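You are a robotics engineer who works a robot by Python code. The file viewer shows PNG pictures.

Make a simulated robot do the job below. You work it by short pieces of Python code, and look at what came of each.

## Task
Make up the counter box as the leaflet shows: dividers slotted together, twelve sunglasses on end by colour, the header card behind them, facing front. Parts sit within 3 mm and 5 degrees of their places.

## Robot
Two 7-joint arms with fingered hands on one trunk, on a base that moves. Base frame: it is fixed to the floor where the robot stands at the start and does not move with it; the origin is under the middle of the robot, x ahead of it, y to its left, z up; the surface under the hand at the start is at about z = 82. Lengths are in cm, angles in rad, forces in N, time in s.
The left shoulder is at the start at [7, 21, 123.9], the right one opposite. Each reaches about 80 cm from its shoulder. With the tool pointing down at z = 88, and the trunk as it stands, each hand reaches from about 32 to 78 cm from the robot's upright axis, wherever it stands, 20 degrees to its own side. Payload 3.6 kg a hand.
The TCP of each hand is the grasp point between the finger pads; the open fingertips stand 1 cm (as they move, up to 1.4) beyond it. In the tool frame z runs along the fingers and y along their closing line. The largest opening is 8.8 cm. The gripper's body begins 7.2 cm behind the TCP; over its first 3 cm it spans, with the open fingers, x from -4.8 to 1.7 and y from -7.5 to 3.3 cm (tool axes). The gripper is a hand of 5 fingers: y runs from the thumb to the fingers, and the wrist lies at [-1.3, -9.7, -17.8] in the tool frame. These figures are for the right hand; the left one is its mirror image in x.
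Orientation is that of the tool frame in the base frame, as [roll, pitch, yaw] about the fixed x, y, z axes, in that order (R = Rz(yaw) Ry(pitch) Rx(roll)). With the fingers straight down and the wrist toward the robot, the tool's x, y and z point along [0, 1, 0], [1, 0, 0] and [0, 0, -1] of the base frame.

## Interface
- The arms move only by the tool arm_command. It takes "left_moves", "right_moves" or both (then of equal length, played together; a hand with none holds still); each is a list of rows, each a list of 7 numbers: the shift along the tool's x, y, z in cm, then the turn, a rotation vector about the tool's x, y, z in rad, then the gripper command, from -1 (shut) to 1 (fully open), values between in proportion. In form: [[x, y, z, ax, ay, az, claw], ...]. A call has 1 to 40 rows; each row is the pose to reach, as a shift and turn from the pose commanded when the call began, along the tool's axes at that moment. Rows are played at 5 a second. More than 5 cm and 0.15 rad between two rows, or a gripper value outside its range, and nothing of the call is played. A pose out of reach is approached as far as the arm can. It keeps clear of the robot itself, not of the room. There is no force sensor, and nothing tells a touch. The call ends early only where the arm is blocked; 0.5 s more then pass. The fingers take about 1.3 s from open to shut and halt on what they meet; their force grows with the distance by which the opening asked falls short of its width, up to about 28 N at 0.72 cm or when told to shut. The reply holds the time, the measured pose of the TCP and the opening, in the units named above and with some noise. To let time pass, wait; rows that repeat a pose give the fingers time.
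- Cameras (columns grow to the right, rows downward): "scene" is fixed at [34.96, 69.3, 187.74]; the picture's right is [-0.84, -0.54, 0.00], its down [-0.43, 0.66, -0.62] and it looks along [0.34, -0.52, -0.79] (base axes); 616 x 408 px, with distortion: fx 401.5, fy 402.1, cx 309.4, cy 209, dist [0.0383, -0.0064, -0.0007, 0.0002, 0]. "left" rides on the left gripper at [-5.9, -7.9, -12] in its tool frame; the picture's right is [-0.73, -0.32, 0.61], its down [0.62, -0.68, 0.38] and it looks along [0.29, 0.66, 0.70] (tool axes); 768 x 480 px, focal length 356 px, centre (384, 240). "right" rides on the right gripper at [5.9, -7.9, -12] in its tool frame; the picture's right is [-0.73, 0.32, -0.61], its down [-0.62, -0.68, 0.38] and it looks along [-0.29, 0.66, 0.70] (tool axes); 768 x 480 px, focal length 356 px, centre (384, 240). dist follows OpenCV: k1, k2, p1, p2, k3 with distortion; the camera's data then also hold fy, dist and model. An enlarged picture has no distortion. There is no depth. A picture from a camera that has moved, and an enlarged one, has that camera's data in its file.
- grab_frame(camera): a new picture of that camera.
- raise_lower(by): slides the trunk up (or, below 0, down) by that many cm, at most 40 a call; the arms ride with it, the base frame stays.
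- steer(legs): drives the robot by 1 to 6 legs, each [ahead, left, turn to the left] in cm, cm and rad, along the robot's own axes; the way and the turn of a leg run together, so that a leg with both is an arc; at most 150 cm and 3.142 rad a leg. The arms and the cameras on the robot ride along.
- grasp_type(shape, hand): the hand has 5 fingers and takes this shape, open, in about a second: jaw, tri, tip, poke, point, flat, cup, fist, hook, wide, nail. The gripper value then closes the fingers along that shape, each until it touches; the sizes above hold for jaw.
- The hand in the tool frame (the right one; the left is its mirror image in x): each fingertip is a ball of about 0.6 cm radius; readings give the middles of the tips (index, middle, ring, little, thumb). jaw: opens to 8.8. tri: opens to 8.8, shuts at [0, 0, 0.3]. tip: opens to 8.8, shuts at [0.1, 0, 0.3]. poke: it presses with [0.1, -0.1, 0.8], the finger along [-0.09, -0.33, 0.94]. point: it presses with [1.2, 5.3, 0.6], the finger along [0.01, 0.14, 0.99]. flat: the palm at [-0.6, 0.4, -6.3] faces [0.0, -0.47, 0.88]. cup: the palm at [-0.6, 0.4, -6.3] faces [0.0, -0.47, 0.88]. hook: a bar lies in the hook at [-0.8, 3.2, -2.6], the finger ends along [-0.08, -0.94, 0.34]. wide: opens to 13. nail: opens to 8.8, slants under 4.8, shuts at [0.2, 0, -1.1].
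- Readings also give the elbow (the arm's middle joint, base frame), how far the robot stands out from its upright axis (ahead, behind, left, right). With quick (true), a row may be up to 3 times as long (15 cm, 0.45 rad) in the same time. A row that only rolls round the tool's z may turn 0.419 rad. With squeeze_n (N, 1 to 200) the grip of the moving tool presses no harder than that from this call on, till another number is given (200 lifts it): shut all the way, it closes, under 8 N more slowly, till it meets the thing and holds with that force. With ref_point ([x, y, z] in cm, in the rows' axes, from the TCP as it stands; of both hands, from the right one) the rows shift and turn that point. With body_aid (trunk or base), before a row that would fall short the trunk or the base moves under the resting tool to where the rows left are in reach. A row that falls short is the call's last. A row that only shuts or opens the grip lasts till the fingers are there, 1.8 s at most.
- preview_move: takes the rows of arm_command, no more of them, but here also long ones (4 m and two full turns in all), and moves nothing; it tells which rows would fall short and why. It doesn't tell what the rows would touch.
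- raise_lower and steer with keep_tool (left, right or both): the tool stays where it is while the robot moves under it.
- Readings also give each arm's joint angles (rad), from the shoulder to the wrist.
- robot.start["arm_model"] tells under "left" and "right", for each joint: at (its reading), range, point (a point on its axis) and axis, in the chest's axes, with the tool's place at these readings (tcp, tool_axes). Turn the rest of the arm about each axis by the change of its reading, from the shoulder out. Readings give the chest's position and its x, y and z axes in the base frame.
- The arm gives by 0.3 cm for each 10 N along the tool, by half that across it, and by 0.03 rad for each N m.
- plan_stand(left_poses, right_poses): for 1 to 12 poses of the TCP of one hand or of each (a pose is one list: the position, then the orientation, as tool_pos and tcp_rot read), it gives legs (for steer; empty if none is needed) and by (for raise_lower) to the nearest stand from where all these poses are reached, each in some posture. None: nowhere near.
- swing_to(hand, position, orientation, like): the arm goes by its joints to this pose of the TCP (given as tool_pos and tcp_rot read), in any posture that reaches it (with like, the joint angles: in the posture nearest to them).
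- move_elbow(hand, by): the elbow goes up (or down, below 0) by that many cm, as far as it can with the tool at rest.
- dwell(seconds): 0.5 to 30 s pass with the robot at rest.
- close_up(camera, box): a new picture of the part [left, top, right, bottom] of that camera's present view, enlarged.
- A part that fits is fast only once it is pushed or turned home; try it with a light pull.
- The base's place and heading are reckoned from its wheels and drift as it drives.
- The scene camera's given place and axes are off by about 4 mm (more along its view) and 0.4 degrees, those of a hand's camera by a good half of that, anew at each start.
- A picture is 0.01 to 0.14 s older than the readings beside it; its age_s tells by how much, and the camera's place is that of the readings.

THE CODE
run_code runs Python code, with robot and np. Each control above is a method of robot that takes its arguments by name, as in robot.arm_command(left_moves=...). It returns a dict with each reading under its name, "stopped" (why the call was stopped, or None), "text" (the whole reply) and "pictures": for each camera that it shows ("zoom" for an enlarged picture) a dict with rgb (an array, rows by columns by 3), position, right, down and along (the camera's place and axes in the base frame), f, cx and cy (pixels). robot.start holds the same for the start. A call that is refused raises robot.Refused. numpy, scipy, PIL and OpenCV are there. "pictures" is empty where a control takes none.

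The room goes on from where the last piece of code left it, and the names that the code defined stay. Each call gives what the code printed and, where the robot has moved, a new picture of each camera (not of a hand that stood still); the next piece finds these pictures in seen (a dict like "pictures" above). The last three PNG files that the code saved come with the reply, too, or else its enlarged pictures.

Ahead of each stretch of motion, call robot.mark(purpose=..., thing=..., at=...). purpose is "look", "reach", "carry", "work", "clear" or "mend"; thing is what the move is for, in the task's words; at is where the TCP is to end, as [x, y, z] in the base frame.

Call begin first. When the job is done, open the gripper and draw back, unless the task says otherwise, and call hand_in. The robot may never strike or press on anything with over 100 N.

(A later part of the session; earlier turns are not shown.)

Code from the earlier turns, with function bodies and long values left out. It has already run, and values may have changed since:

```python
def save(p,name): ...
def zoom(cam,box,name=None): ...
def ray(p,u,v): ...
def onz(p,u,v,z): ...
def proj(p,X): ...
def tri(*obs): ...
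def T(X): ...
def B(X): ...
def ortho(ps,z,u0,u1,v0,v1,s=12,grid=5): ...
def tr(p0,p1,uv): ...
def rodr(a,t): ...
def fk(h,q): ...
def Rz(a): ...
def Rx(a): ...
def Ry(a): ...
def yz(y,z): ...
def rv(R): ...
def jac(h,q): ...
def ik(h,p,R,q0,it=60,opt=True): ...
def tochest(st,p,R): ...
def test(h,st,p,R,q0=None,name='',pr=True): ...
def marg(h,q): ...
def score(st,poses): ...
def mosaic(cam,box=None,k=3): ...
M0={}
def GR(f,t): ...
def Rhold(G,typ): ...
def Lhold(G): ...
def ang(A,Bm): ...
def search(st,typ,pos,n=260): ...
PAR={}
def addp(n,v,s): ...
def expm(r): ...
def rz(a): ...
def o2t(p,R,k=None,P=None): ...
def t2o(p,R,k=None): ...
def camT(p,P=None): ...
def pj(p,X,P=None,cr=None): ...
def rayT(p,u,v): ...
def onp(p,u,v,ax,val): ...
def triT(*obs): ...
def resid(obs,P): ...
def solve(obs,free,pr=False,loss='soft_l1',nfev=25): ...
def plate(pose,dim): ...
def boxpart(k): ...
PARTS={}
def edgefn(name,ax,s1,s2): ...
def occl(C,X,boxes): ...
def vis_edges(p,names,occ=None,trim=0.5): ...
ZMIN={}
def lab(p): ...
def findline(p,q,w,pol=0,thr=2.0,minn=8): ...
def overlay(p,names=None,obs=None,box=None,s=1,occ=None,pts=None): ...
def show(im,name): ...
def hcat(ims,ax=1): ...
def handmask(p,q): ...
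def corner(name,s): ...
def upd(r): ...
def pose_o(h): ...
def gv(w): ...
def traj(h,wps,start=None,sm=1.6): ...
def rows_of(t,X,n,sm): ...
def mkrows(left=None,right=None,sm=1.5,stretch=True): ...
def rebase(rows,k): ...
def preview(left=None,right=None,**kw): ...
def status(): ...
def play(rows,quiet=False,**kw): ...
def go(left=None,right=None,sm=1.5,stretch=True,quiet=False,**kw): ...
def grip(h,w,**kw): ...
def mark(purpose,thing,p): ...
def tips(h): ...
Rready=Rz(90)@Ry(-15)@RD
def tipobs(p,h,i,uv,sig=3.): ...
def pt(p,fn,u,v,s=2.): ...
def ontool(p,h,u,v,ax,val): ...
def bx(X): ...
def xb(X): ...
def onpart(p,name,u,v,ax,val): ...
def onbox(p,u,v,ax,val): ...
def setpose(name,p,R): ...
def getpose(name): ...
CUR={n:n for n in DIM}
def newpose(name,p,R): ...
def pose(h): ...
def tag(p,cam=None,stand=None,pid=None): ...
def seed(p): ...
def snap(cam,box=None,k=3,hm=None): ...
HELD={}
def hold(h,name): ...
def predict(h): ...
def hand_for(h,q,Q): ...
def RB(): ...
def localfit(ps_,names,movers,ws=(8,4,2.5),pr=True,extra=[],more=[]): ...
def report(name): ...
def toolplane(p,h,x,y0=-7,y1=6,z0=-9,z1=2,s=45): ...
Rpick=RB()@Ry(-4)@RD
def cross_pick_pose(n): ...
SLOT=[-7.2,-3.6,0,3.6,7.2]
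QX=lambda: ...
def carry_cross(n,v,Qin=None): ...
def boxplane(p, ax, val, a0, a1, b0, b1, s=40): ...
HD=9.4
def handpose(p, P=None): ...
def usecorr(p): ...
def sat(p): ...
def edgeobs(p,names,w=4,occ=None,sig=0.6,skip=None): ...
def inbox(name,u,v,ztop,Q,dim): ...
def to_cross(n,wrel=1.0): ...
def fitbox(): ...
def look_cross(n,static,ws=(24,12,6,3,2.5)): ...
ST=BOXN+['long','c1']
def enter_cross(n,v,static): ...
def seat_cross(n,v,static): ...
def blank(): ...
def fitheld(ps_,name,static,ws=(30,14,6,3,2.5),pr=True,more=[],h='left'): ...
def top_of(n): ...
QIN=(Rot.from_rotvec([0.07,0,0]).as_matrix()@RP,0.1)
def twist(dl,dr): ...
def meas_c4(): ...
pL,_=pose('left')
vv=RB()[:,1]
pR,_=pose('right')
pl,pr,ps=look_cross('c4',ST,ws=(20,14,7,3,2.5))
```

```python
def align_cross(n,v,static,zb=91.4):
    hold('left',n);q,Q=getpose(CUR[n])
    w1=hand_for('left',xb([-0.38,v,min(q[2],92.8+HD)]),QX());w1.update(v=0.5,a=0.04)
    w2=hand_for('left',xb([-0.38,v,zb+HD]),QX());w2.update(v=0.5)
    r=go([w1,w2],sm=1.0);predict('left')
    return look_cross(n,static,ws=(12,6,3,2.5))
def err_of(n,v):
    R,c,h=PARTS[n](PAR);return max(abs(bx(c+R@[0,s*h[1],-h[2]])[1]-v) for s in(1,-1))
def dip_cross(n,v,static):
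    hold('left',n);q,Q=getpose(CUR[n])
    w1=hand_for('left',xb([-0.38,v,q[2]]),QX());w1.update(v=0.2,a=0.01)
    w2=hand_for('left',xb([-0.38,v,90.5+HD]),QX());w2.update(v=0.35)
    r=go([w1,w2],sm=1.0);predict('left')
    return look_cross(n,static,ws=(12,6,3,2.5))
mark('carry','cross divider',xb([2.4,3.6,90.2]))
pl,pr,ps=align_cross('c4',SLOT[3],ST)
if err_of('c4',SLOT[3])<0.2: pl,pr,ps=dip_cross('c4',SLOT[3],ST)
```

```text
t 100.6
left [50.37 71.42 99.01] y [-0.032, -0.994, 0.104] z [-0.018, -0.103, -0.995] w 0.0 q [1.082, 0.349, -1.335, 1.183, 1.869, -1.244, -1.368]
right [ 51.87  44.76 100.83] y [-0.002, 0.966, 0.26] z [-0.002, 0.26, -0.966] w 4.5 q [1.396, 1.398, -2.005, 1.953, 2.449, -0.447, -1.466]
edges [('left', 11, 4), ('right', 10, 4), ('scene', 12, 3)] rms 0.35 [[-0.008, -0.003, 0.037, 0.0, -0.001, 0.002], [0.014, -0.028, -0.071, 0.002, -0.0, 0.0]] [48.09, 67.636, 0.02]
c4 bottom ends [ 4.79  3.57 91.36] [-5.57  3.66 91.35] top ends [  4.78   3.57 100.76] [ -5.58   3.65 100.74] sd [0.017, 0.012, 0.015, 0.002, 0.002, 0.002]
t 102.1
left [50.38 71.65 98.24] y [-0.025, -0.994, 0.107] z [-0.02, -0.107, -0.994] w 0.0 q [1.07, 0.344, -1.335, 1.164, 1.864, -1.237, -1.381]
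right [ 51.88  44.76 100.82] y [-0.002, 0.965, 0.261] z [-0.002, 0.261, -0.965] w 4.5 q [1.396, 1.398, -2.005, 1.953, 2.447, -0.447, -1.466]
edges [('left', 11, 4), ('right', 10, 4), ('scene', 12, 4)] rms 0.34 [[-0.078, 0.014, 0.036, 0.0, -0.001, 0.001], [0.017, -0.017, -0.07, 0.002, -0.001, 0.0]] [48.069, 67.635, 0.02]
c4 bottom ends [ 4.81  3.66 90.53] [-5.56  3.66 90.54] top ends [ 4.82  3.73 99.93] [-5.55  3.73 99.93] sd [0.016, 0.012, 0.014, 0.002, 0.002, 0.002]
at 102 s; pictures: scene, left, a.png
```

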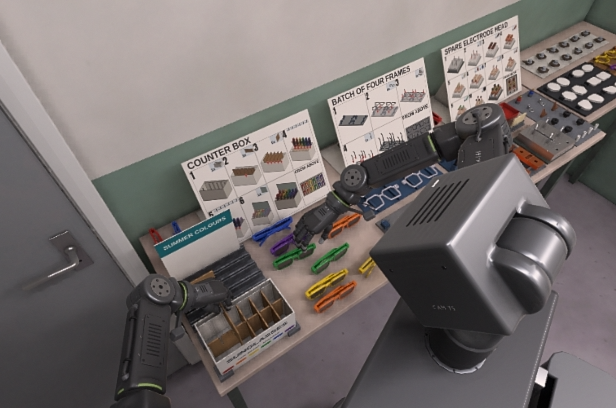

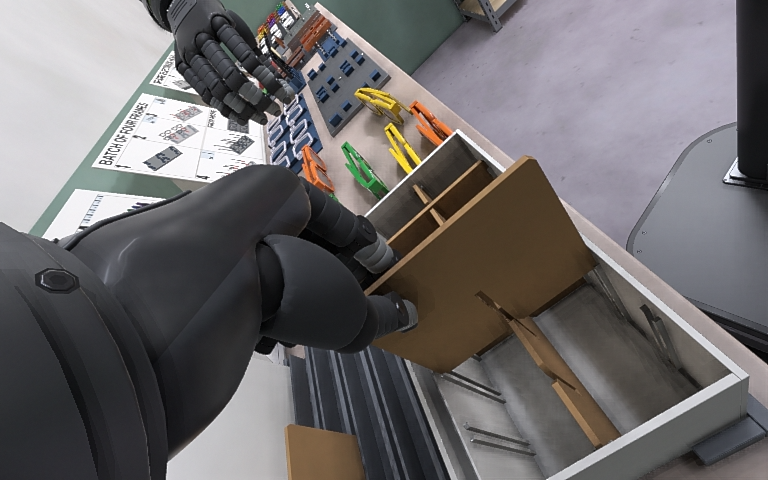

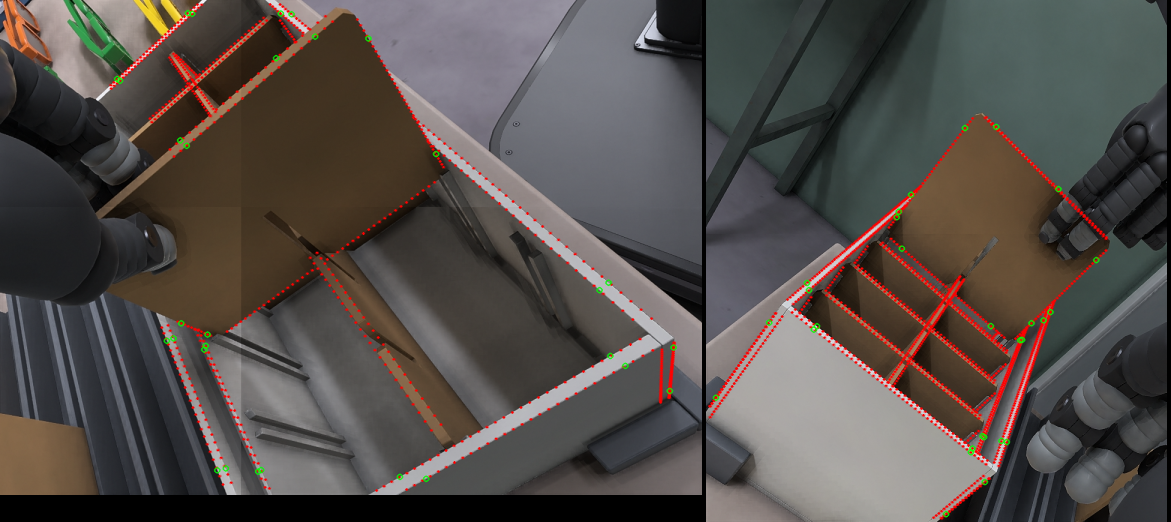

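```python
def seat_cross(n,v,static,ztop=91.72):
    hold('left',n)
    w1=hand_for('left',xb([-0.38,v,92.8]),QX());w1.update(v=1.4)
    w2=hand_for('left',xb([-0.38,v,ztop]),QX());w2.update(v=0.6)
    r=go([w1,w2],sm=1.2,squeeze_n=12);predict('left');ZMIN[n]=91.2
    pl=snap('left',[300,100,768,480],2.5);pr=snap('right',[200,50,440,290],3);ps=snap('scene',[185,262,308,385],5)
    En=fitheld([pl,pr,ps],n,static,ws=(8,5,2.5));report(n)
    show(overlay(pl,static+[n],En,s=0.6),'a.png')
    inbox(n,-0.38,v,91.78,Rz(-90),'dc')
    return pl,pr,ps
pl,pr,ps=seat_cross('c4',SLOT[3],ST,91.85)
```

```text
t 104.2
left [50.24 71.48 90.12] y [-0.029, -0.994, 0.101] z [-0.026, -0.101, -0.995] w 0.0 q [0.969, 0.229, -1.36, 0.894, 1.864, -1.189, -1.597]
right [ 51.86  44.76 100.83] y [-0.003, 0.966, 0.26] z [-0.002, 0.26, -0.966] w 4.5 q [1.396, 1.396, -2.005, 1.951, 2.449, -0.445, -1.468]
edges [('left', 11, 2), ('right', 12, 1), ('scene', 12, 2)] rms 0.42 [[0.037, -0.051, 0.122, -0.001, -0.0, 0.001], [0.017, -0.019, -0.082, 0.002, -0.001, 0.0]] [47.97, 67.602, 0.013]
c4 bottom ends [ 4.76  3.44 82.43] [-5.6   3.45 82.37] top ends [ 4.71  3.67 91.82] [-5.66  3.67 91.76] sd [0.3, 0.013, 0.014, 0.004, 0.034, 0.004]
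at 104 s; pictures: scene, left, a.png
```

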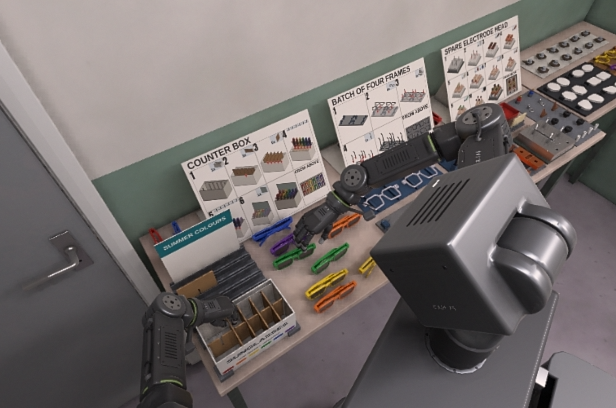

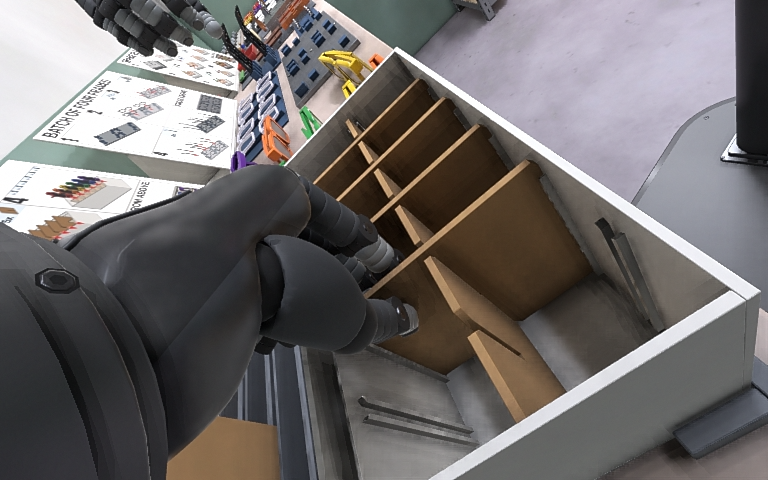

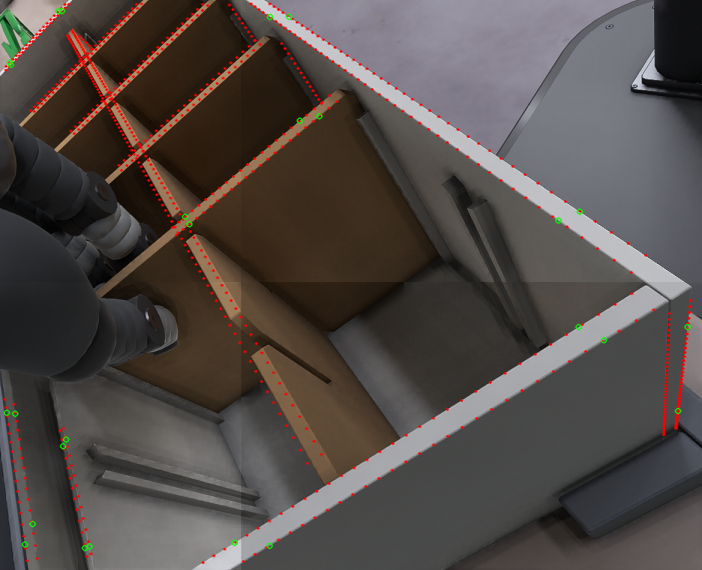

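```python
ST.append('c4')
def to_cross(n,wrel=1.0,up=4.6):
    p0,R0=pose('left');g=cross_pick_pose(n)
    mark('clear','divider',p0+[0,0,4.5])
    grip('left',wrel,quiet=True)
    mark('reach','cross divider',g)
    return go([dict(p=p0+[0,0,up],v=2.2),dict(p=g+[0,0,4.4],R=Rpick,w=1.6,a=0.145),dict(p=g,v=1.6)],sm=1.4)
r=to_cross('c5',1.0,5.2)
pl=snap('left',[200,60,768,480],2)
En=localfit([pl],['c5'],[],ws=(8,4,3));print(tips('left'),getpose('c5')[0]);blank()
```

```text
t 110.1
left [65.43 75.92 90.79] y [0.997, 0.012, 0.074] z [0.074, 0.005, -0.997] w 1.53 q [1.031, 0.096, -1.459, 0.824, 0.695, -0.618, 0.651]
right [ 51.88  44.76 100.84] y [-0.002, 0.965, 0.26] z [-0.002, 0.26, -0.965] w 4.5 q [1.401, 1.4, -2.005, 1.957, 2.442, -0.447, -1.459]
edges [('left', 3, 0)] rms 0.40 [[-0.094, -0.006, 0.057, -0.0, -0.001, 0.001]]
[[66.67 75.47 90.48]
 [66.54 76.88 90.54]
 [64.21 78.19 95.22]
 [64.1  79.18 95.86]
 [63.6  76.27 90.43]] [65.14 73.58 91.78]
at 110 s; pictures: scene, left, z.png
```

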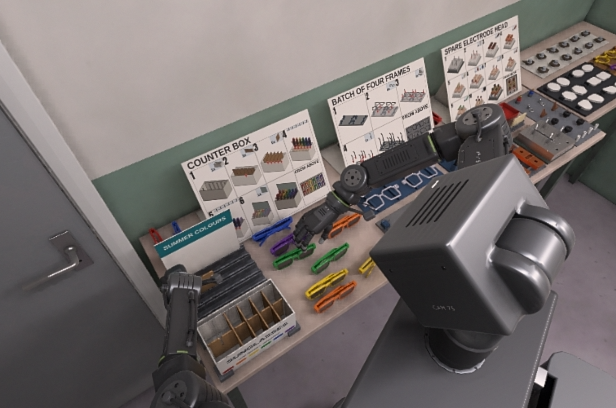

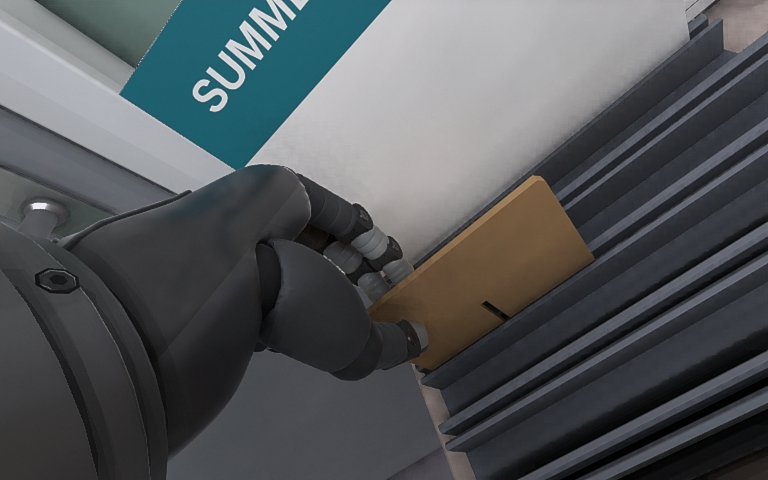

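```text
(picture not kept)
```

```python
print(QIN[0].round(2).tolist())
r=carry_cross('c5',SLOT[4],QIN)
pl,pr,ps=look_cross('c5',ST,ws=(24,14,7,3,2.5));hold('left','c5');print(HELD['left'])
```

```text
[[0.0, 1.0, 0.0], [1.0, 0.0, 0.07], [0.07, 0.0, -1.0]]
t 115.3
left [ 49.82  75.01 101.82] y [0.014, -0.997, 0.069] z [0.003, -0.069, -0.998] w 0.0 q [1.127, 0.456, -1.323, 1.292, 1.866, -1.248, -1.306]
right [ 51.88  44.76 100.84] y [-0.001, 0.965, 0.26] z [-0.002, 0.26, -0.965] w 4.5 q [1.398, 1.398, -2.005, 1.953, 2.447, -0.449, -1.464]
edges [('left', 12, 4), ('right', 10, 4), ('scene', 12, 3)] rms 0.31 [[0.015, 0.113, 0.063, -0.0, -0.001, -0.0], [0.004, -0.025, -0.074, 0.002, -0.0, 0.0]] [47.965, 67.615, 0.013]
c5 bottom ends [ 4.92  7.48 93.6 ] [-5.44  7.89 93.64] top ends [  4.93   7.11 102.99] [ -5.43   7.52 103.03] sd [0.018, 0.012, 0.018, 0.002, 0.002, 0.002]
('c5', array([-2.5 ,  0.04, -1.15]), array([[-0.04,  1.  ,  0.01],
       [ 0.99,  0.04,  0.11],
       [ 0.11,  0.01, -0.99]]))
at 115 s; pictures: scene, left, a.png
```

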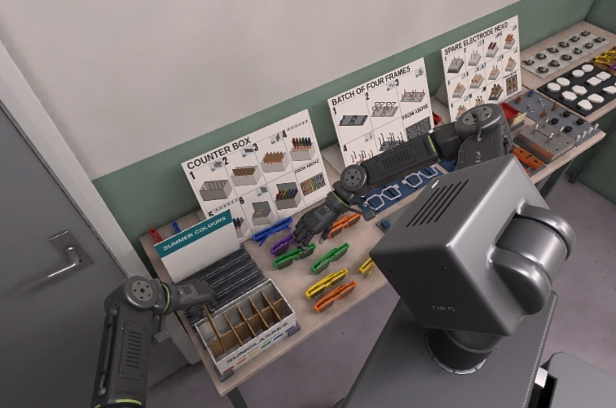

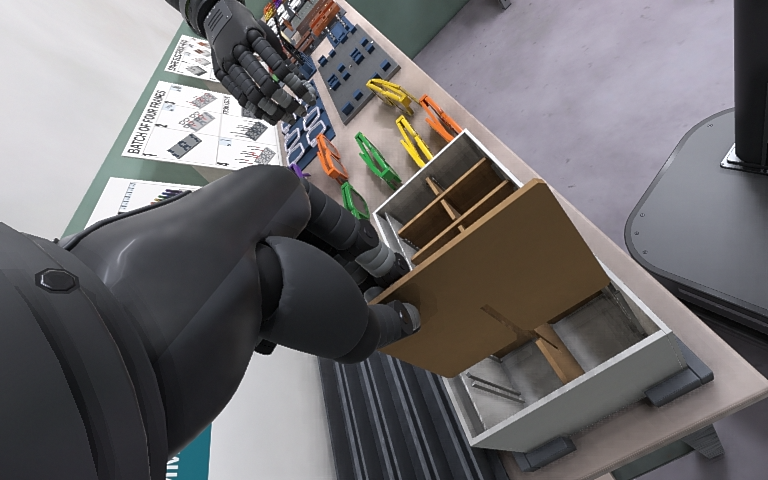

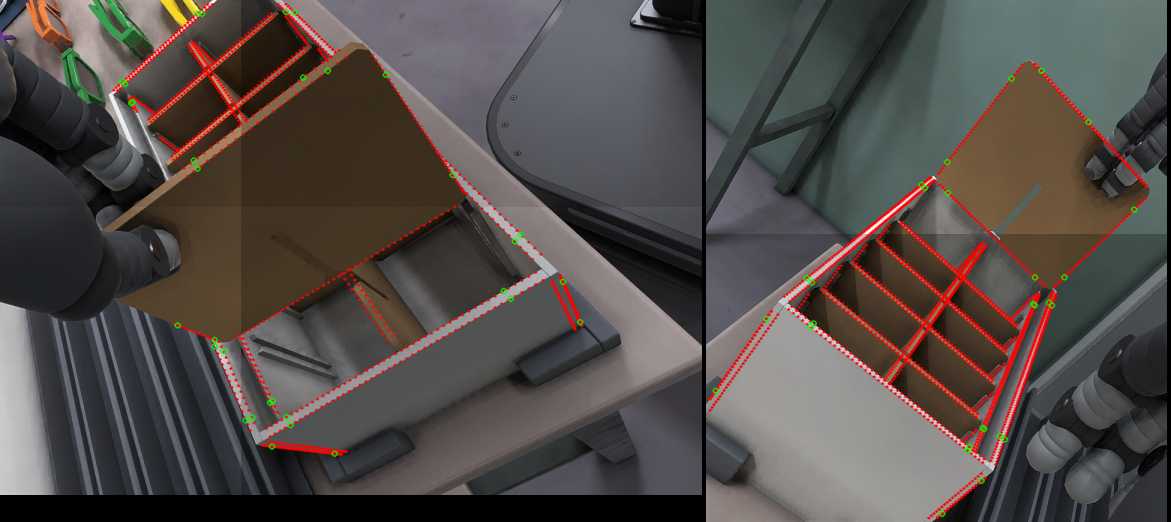

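```python
pl,pr,ps=align_cross('c5',SLOT[4],ST,zb=91.6)
if err_of('c5',SLOT[4])<0.15: pl,pr,ps=dip_cross('c5',SLOT[4],ST)
```

```text
t 116.9
left [50.15 74.84 99.86] y [0.057, -0.993, 0.106] z [0.012, -0.105, -0.994] w 0.0 q [1.087, 0.459, -1.335, 1.264, 1.892, -1.189, -1.333]
right [ 51.87  44.77 100.83] y [-0.003, 0.965, 0.261] z [-0.002, 0.261, -0.965] w 4.5 q [1.395, 1.396, -2.005, 1.951, 2.45, -0.447, -1.47]
edges [('left', 12, 4), ('right', 10, 4), ('scene', 12, 4)] rms 0.34 [[-0.078, 0.043, -0.063, -0.0, -0.0, 0.001], [0.013, -0.025, -0.077, 0.002, -0.001, 0.0]] [47.966, 67.616, 0.013]
c5 bottom ends [ 4.76  7.2  91.52] [-5.61  7.21 91.58] top ends [  4.81   7.14 100.91] [ -5.56   7.15 100.97] sd [0.017, 0.011, 0.017, 0.002, 0.002, 0.002]
t 118.1
left [50.05 74.87 98.94] y [0.055, -0.992, 0.114] z [0.016, -0.113, -0.993] w 0.0 q [1.07, 0.454, -1.33, 1.244, 1.888, -1.182, -1.36]
right [ 51.87  44.74 100.84] y [-0.001, 0.966, 0.26] z [0.0, 0.26, -0.966] w 4.5 q [1.395, 1.396, -2.005, 1.951, 2.45, -0.447, -1.47]
edges [('left', 12, 4), ('right', 10, 4), ('scene', 12, 3)] rms 0.34 [[-0.094, 0.093, 0.128, -0.0, -0.001, -0.001], [0.01, -0.027, -0.071, 0.002, -0.0, 0.001]] [47.963, 67.616, 0.012]
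c5 bottom ends [ 4.89  7.19 90.8 ] [-5.48  7.1  90.78] top ends [  4.87   7.2  100.19] [ -5.5    7.11 100.17] sd [0.017, 0.012, 0.016, 0.002, 0.002, 0.002]
at 118 s; pictures: scene, left, a.png
```

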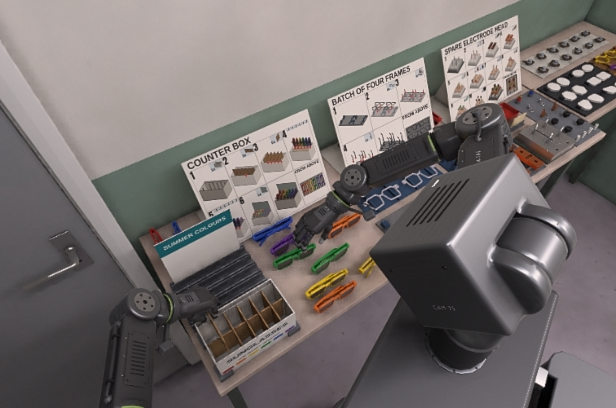

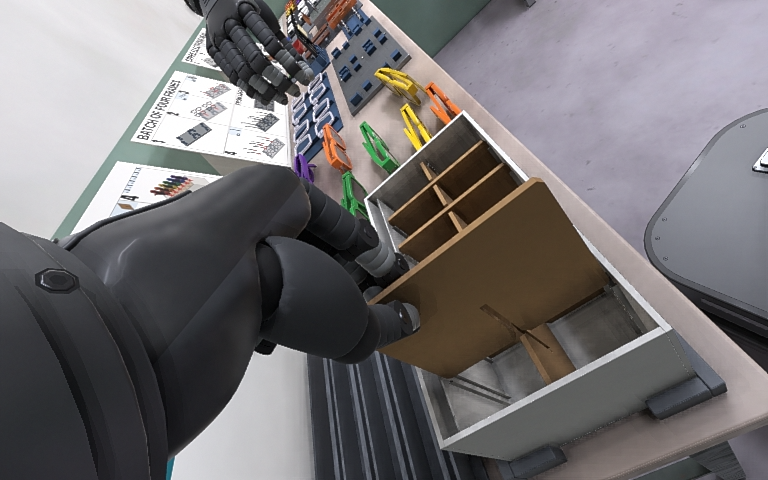

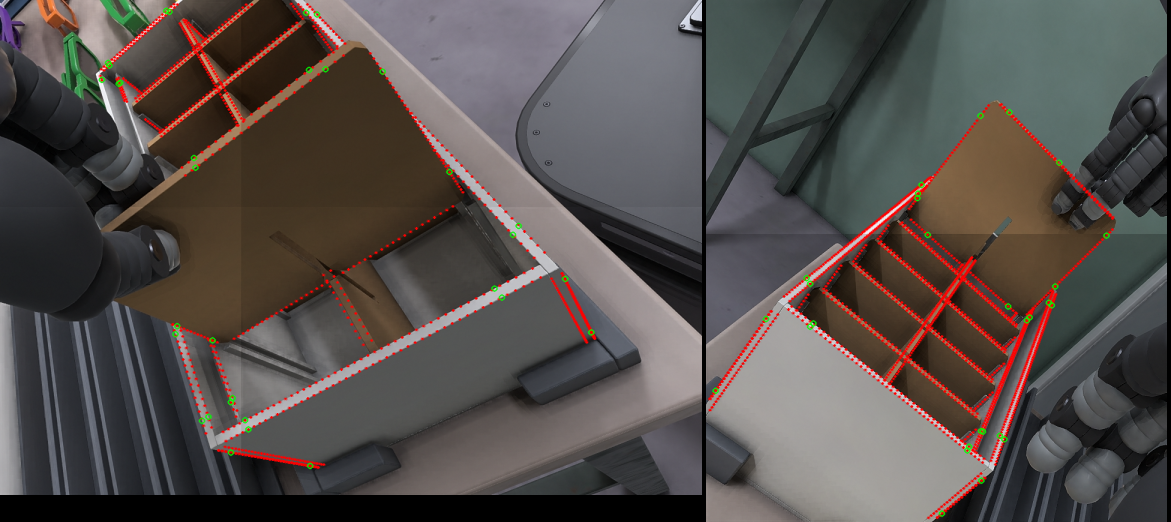

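```python
save(zoom('left',[570,250,698,330]),'a.png');save(zoom('left',[400,330,528,410]),'b.png');save(zoom('right',[260,90,388,170]),'c.png')
```

```text
at 118 s; pictures: a.png, b.png, c.png
```

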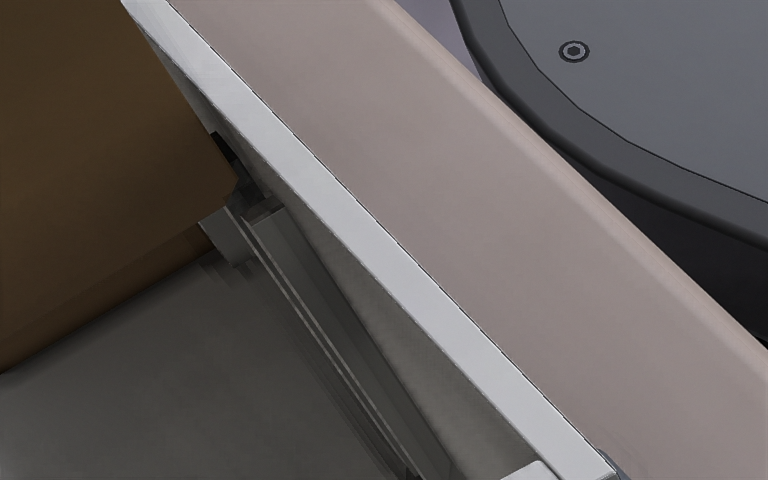

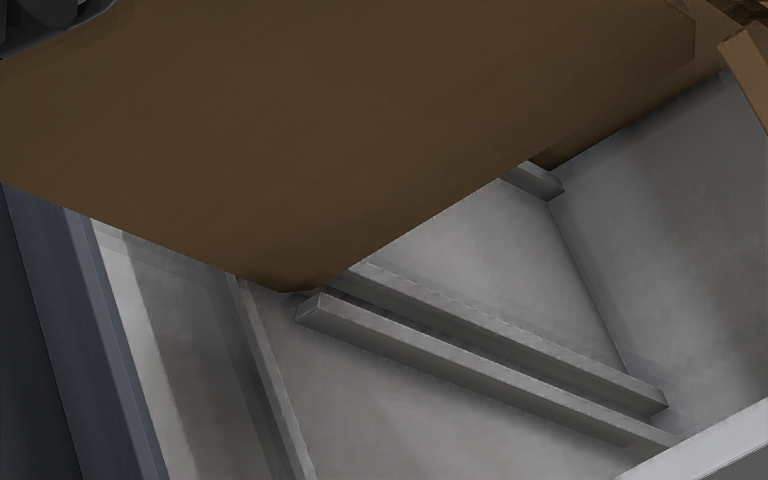

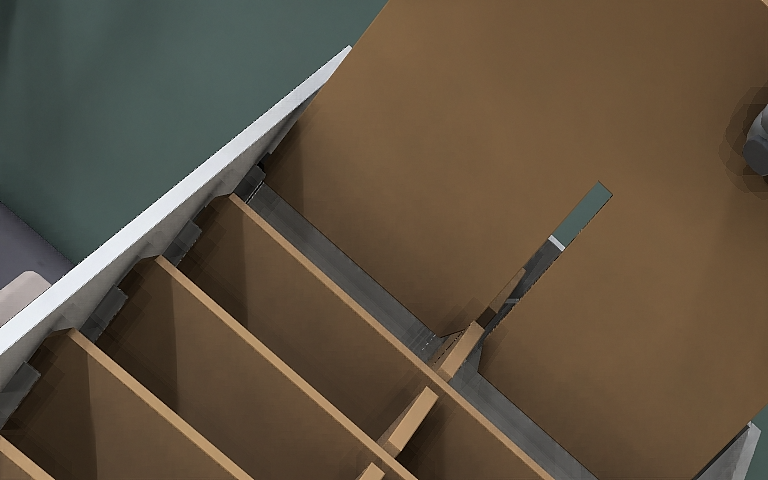

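```python
hold('left','c5')
w=hand_for('left',xb([-0.38,7.22,91.45+HD]),QX()@rz(-0.012));w.update(v=0.3,a=0.01)
mark('mend','cross divider',w['p'])
r=go([w],sm=1.0,squeeze_n=24);predict('left')
pl,pr,ps=look_cross('c5',ST,ws=(12,6,3,2.5));save(zoom('left',[570,250,698,330]),'b.png')
```

```text
t 119.2
left [49.85 74.77 99.39] y [0.039, -0.993, 0.114] z [0.012, -0.114, -0.993] w 0.0 q [1.075, 0.457, -1.328, 1.253, 1.89, -1.199, -1.363]
right [ 51.88  44.76 100.83] y [-0.002, 0.965, 0.261] z [-0.002, 0.261, -0.965] w 4.5 q [1.395, 1.398, -2.005, 1.951, 2.45, -0.447, -1.47]
edges [('left', 12, 5), ('right', 10, 4), ('scene', 12, 3)] rms 0.33 [[-0.052, 0.038, 0.042, 0.0, -0.001, 0.001], [0.006, -0.023, -0.081, 0.002, -0.0, 0.0]] [47.966, 67.617, 0.013]
c5 bottom ends [ 4.88  7.27 91.24] [-5.48  7.42 90.93] top ends [  4.59   7.11 100.63] [ -5.77   7.26 100.32] sd [0.017, 0.011, 0.015, 0.002, 0.001, 0.002]
at 119 s; pictures: scene, left, a.png, b.png
```

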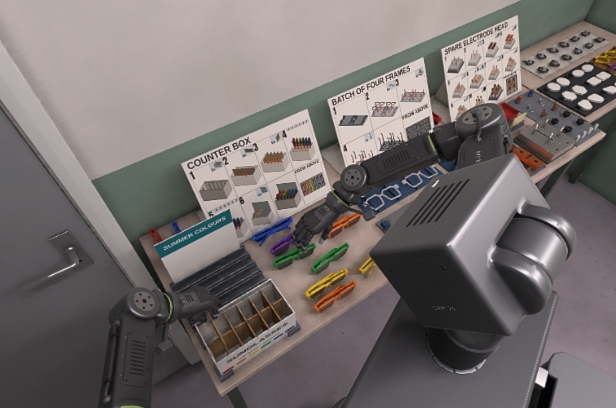

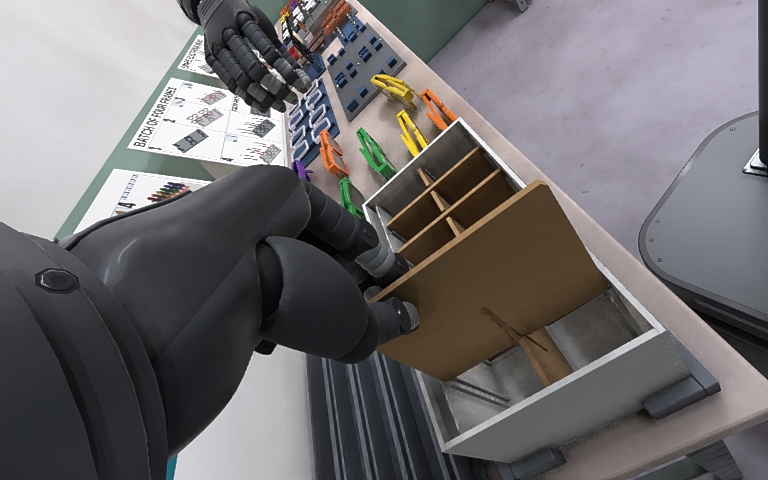

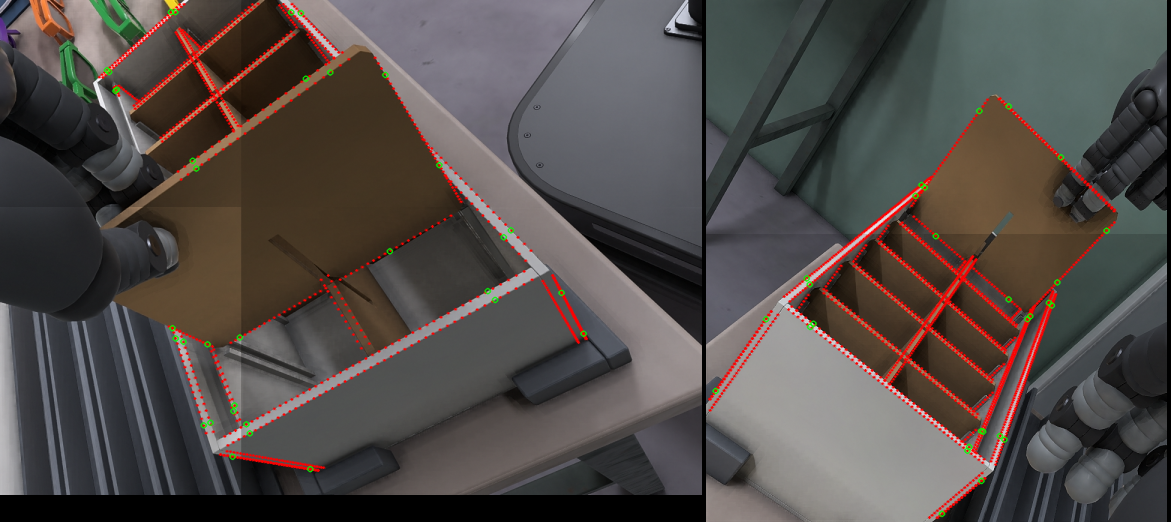

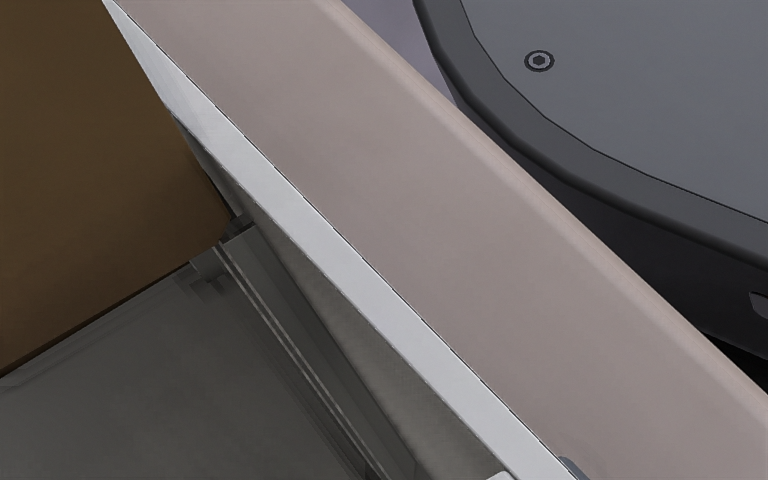

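```python
hold('left','c5')
w=hand_for('left',xb([-0.38,7.2,91.2+HD]),QX());w.update(v=0.2,a=0.012)
r=go([w],sm=1.0);predict('left')
pl,pr,ps=look_cross('c5',ST,ws=(12,6,3,2.5));save(zoom('left',[570,250,698,330]),'b.png')
```

```text
t 120.5
left [50.06 74.86 99.39] y [0.05, -0.99, 0.131] z [-0.011, -0.132, -0.991] w 0.0 q [1.075, 0.438, -1.318, 1.208, 1.915, -1.223, -1.37]
right [ 51.87  44.77 100.83] y [-0.004, 0.965, 0.261] z [-0.004, 0.261, -0.965] w 4.5 q [1.395, 1.398, -2.005, 1.951, 2.45, -0.447, -1.47]
edges [('left', 12, 4), ('right', 10, 4), ('scene', 12, 5)] rms 0.34 [[-0.107, 0.095, 0.012, -0.0, 0.0, 0.0], [0.015, -0.033, -0.078, 0.001, -0.0, 0.0]] [47.966, 67.615, 0.012]
c5 bottom ends [ 4.76  7.16 91.16] [-5.61  7.28 91.27] top ends [  4.85   7.15 100.56] [ -5.51   7.26 100.67] sd [0.017, 0.011, 0.016, 0.002, 0.002, 0.002]
at 120 s; pictures: scene, a.png, b.png
```

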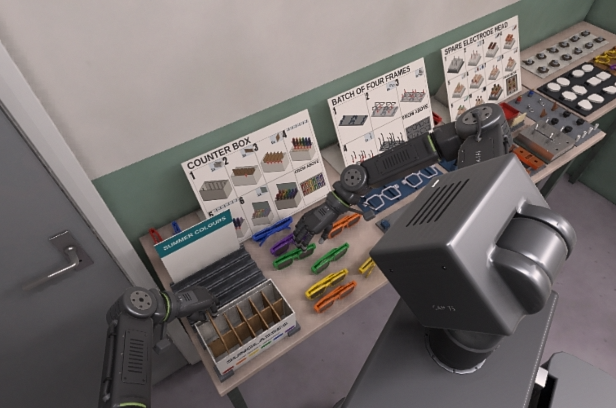

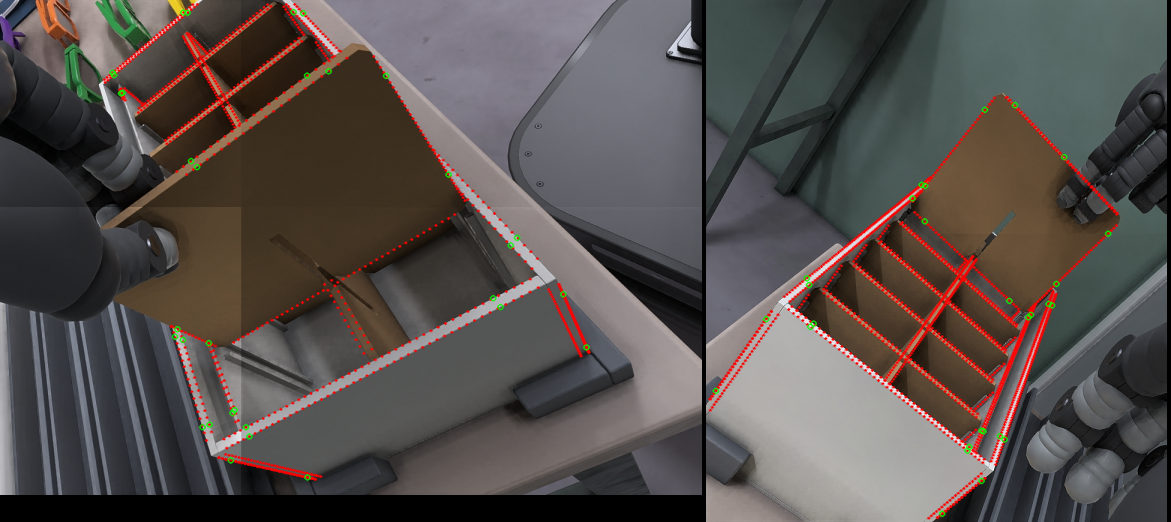

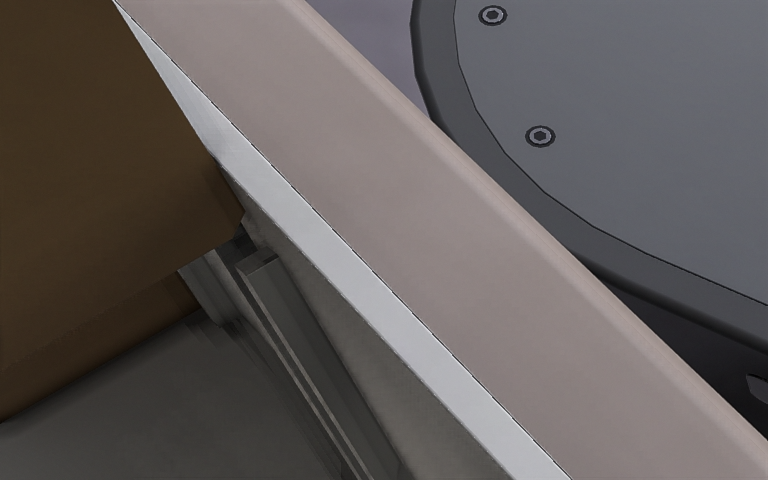

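```python
pL,RL=pose('left');mark('carry','cross divider',pL-[0,0,8.8])
r=go([dict(p=pL+[0,0,-0.75],R=rz(0.005)@RL,v=0.25)],sm=1.0);predict('left')
pl,pr,ps=look_cross('c5',ST,ws=(12,6,3,2.5));save(zoom('left',[570,250,698,330]),'b.png')
```

```text
t 121.9
left [50.03 74.85 98.6 ] y [0.06, -0.989, 0.134] z [-0.011, -0.135, -0.991] w 0.0 q [1.061, 0.433, -1.316, 1.192, 1.909, -1.215, -1.381]
right [ 51.87  44.75 100.83] y [-0.001, 0.966, 0.26] z [-0.002, 0.26, -0.966] w 4.5 q [1.395, 1.396, -2.005, 1.951, 2.45, -0.447, -1.47]
edges [('left', 12, 4), ('right', 10, 4), ('scene', 12, 4)] rms 0.43 [[-0.004, 0.062, 0.089, -0.0, -0.0, 0.001], [-0.006, -0.003, -0.078, 0.002, 0.0, 0.001]] [47.967, 67.617, 0.012]
c5 bottom ends [ 4.75  7.25 90.38] [-5.61  7.2  90.53] top ends [ 4.89  7.23 99.77] [-5.47  7.18 99.93] sd [0.017, 0.012, 0.016, 0.002, 0.002, 0.002]
at 122 s; pictures: scene, left, a.png, b.png
```

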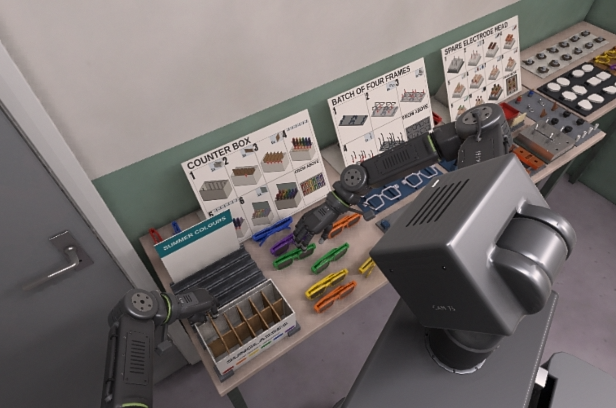

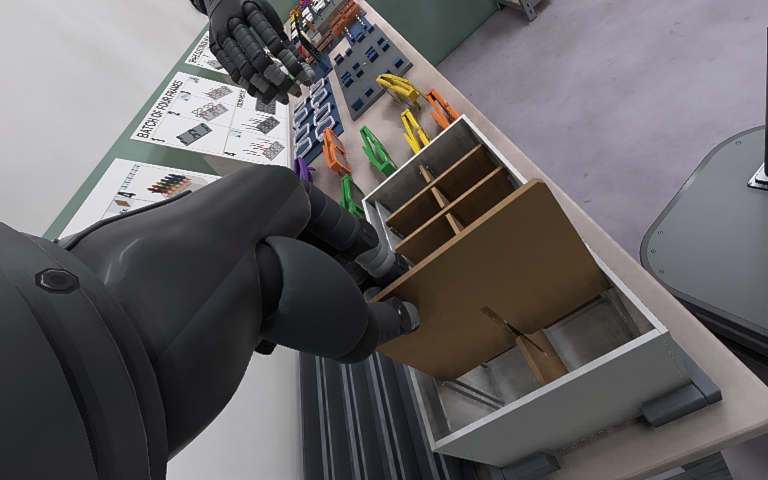

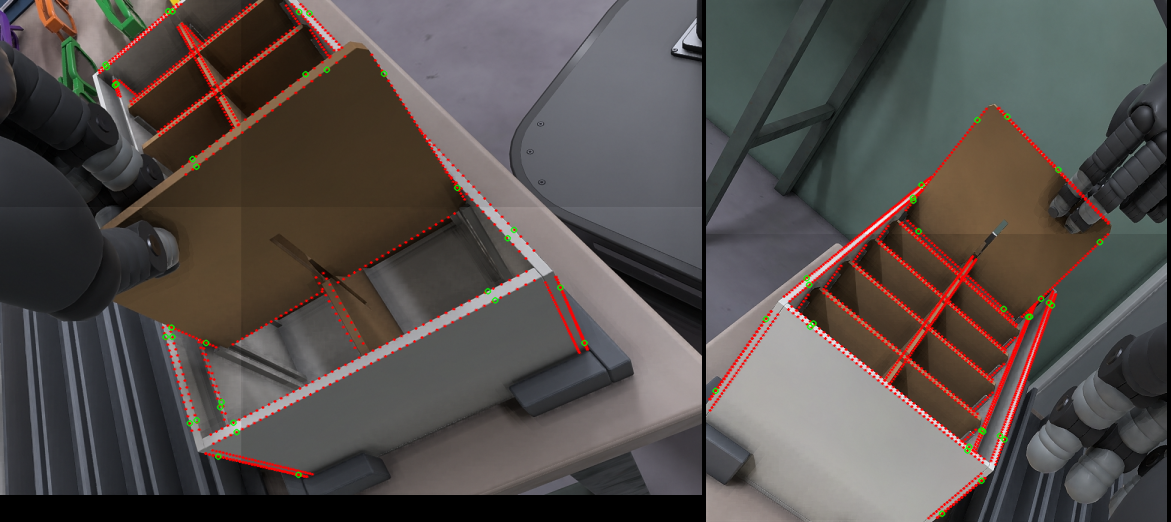

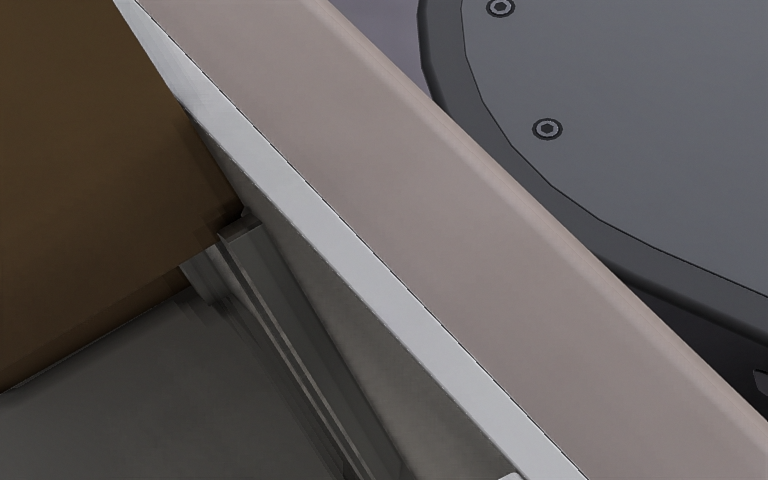

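```python
pl,pr,ps=seat_cross('c5',SLOT[4],ST,91.76);ST.append('c5')
```

```text
t 124.0
left [50.03 74.82 90.68] y [0.045, -0.99, 0.131] z [-0.007, -0.131, -0.991] w 0.0 q [0.963, 0.323, -1.333, 0.941, 1.911, -1.173, -1.6]
right [ 51.89  44.75 100.82] y [-0.002, 0.965, 0.261] z [-0.003, 0.261, -0.965] w 4.5 q [1.4, 1.4, -2.005, 1.955, 2.443, -0.449, -1.461]
edges [('left', 12, 2), ('right', 12, 1), ('scene', 12, 2)] rms 0.45 [[-0.024, -0.03, 0.002, 0.0, -0.001, 0.002], [0.027, -0.02, -0.077, 0.002, -0.001, 0.0]] [47.962, 67.615, 0.013]
c5 bottom ends [ 4.82  7.05 82.4 ] [-5.55  7.14 82.4 ] top ends [ 4.83  7.19 91.79] [-5.54  7.27 91.8 ] sd [0.3, 0.012, 0.015, 0.004, 0.034, 0.004]
at 124 s; pictures: scene, left, a.png
```

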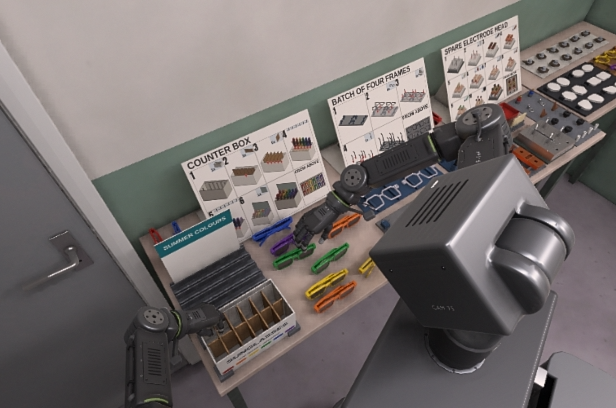

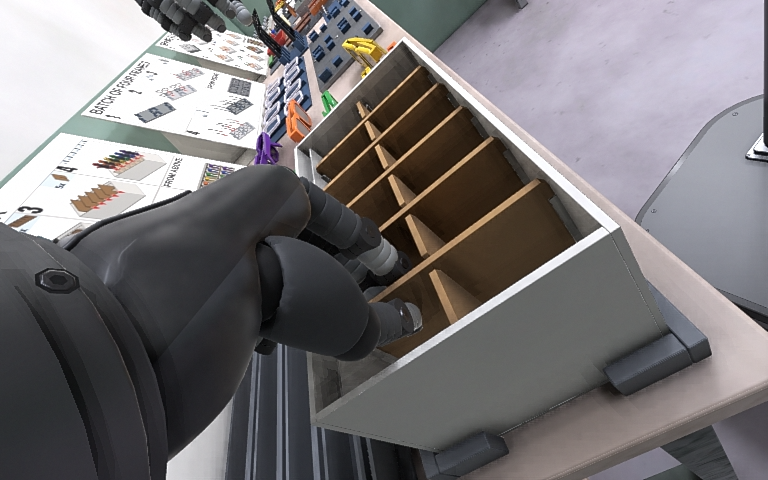

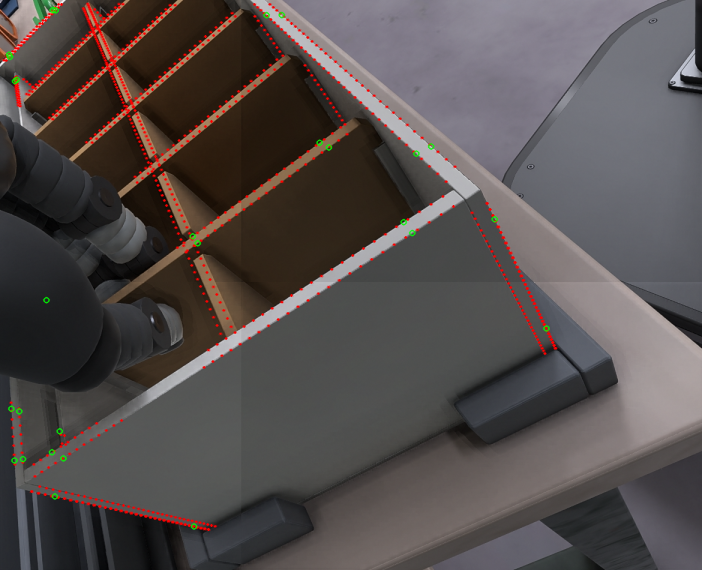

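```python
GR_=tag(mosaic('right',[0,240,256,480],4),pid=pr['pid']);GR_['hm']='half'
GS=snap('scene',[240,190,400,320],6)
save(GR_,'a.png');save(GS,'b.png')
show(overlay(M0['left'],[],box=(650,0,1524,900),s=1.3),'c.png')
```

```text
at 124 s; pictures: a.png, b.png, c.png
```

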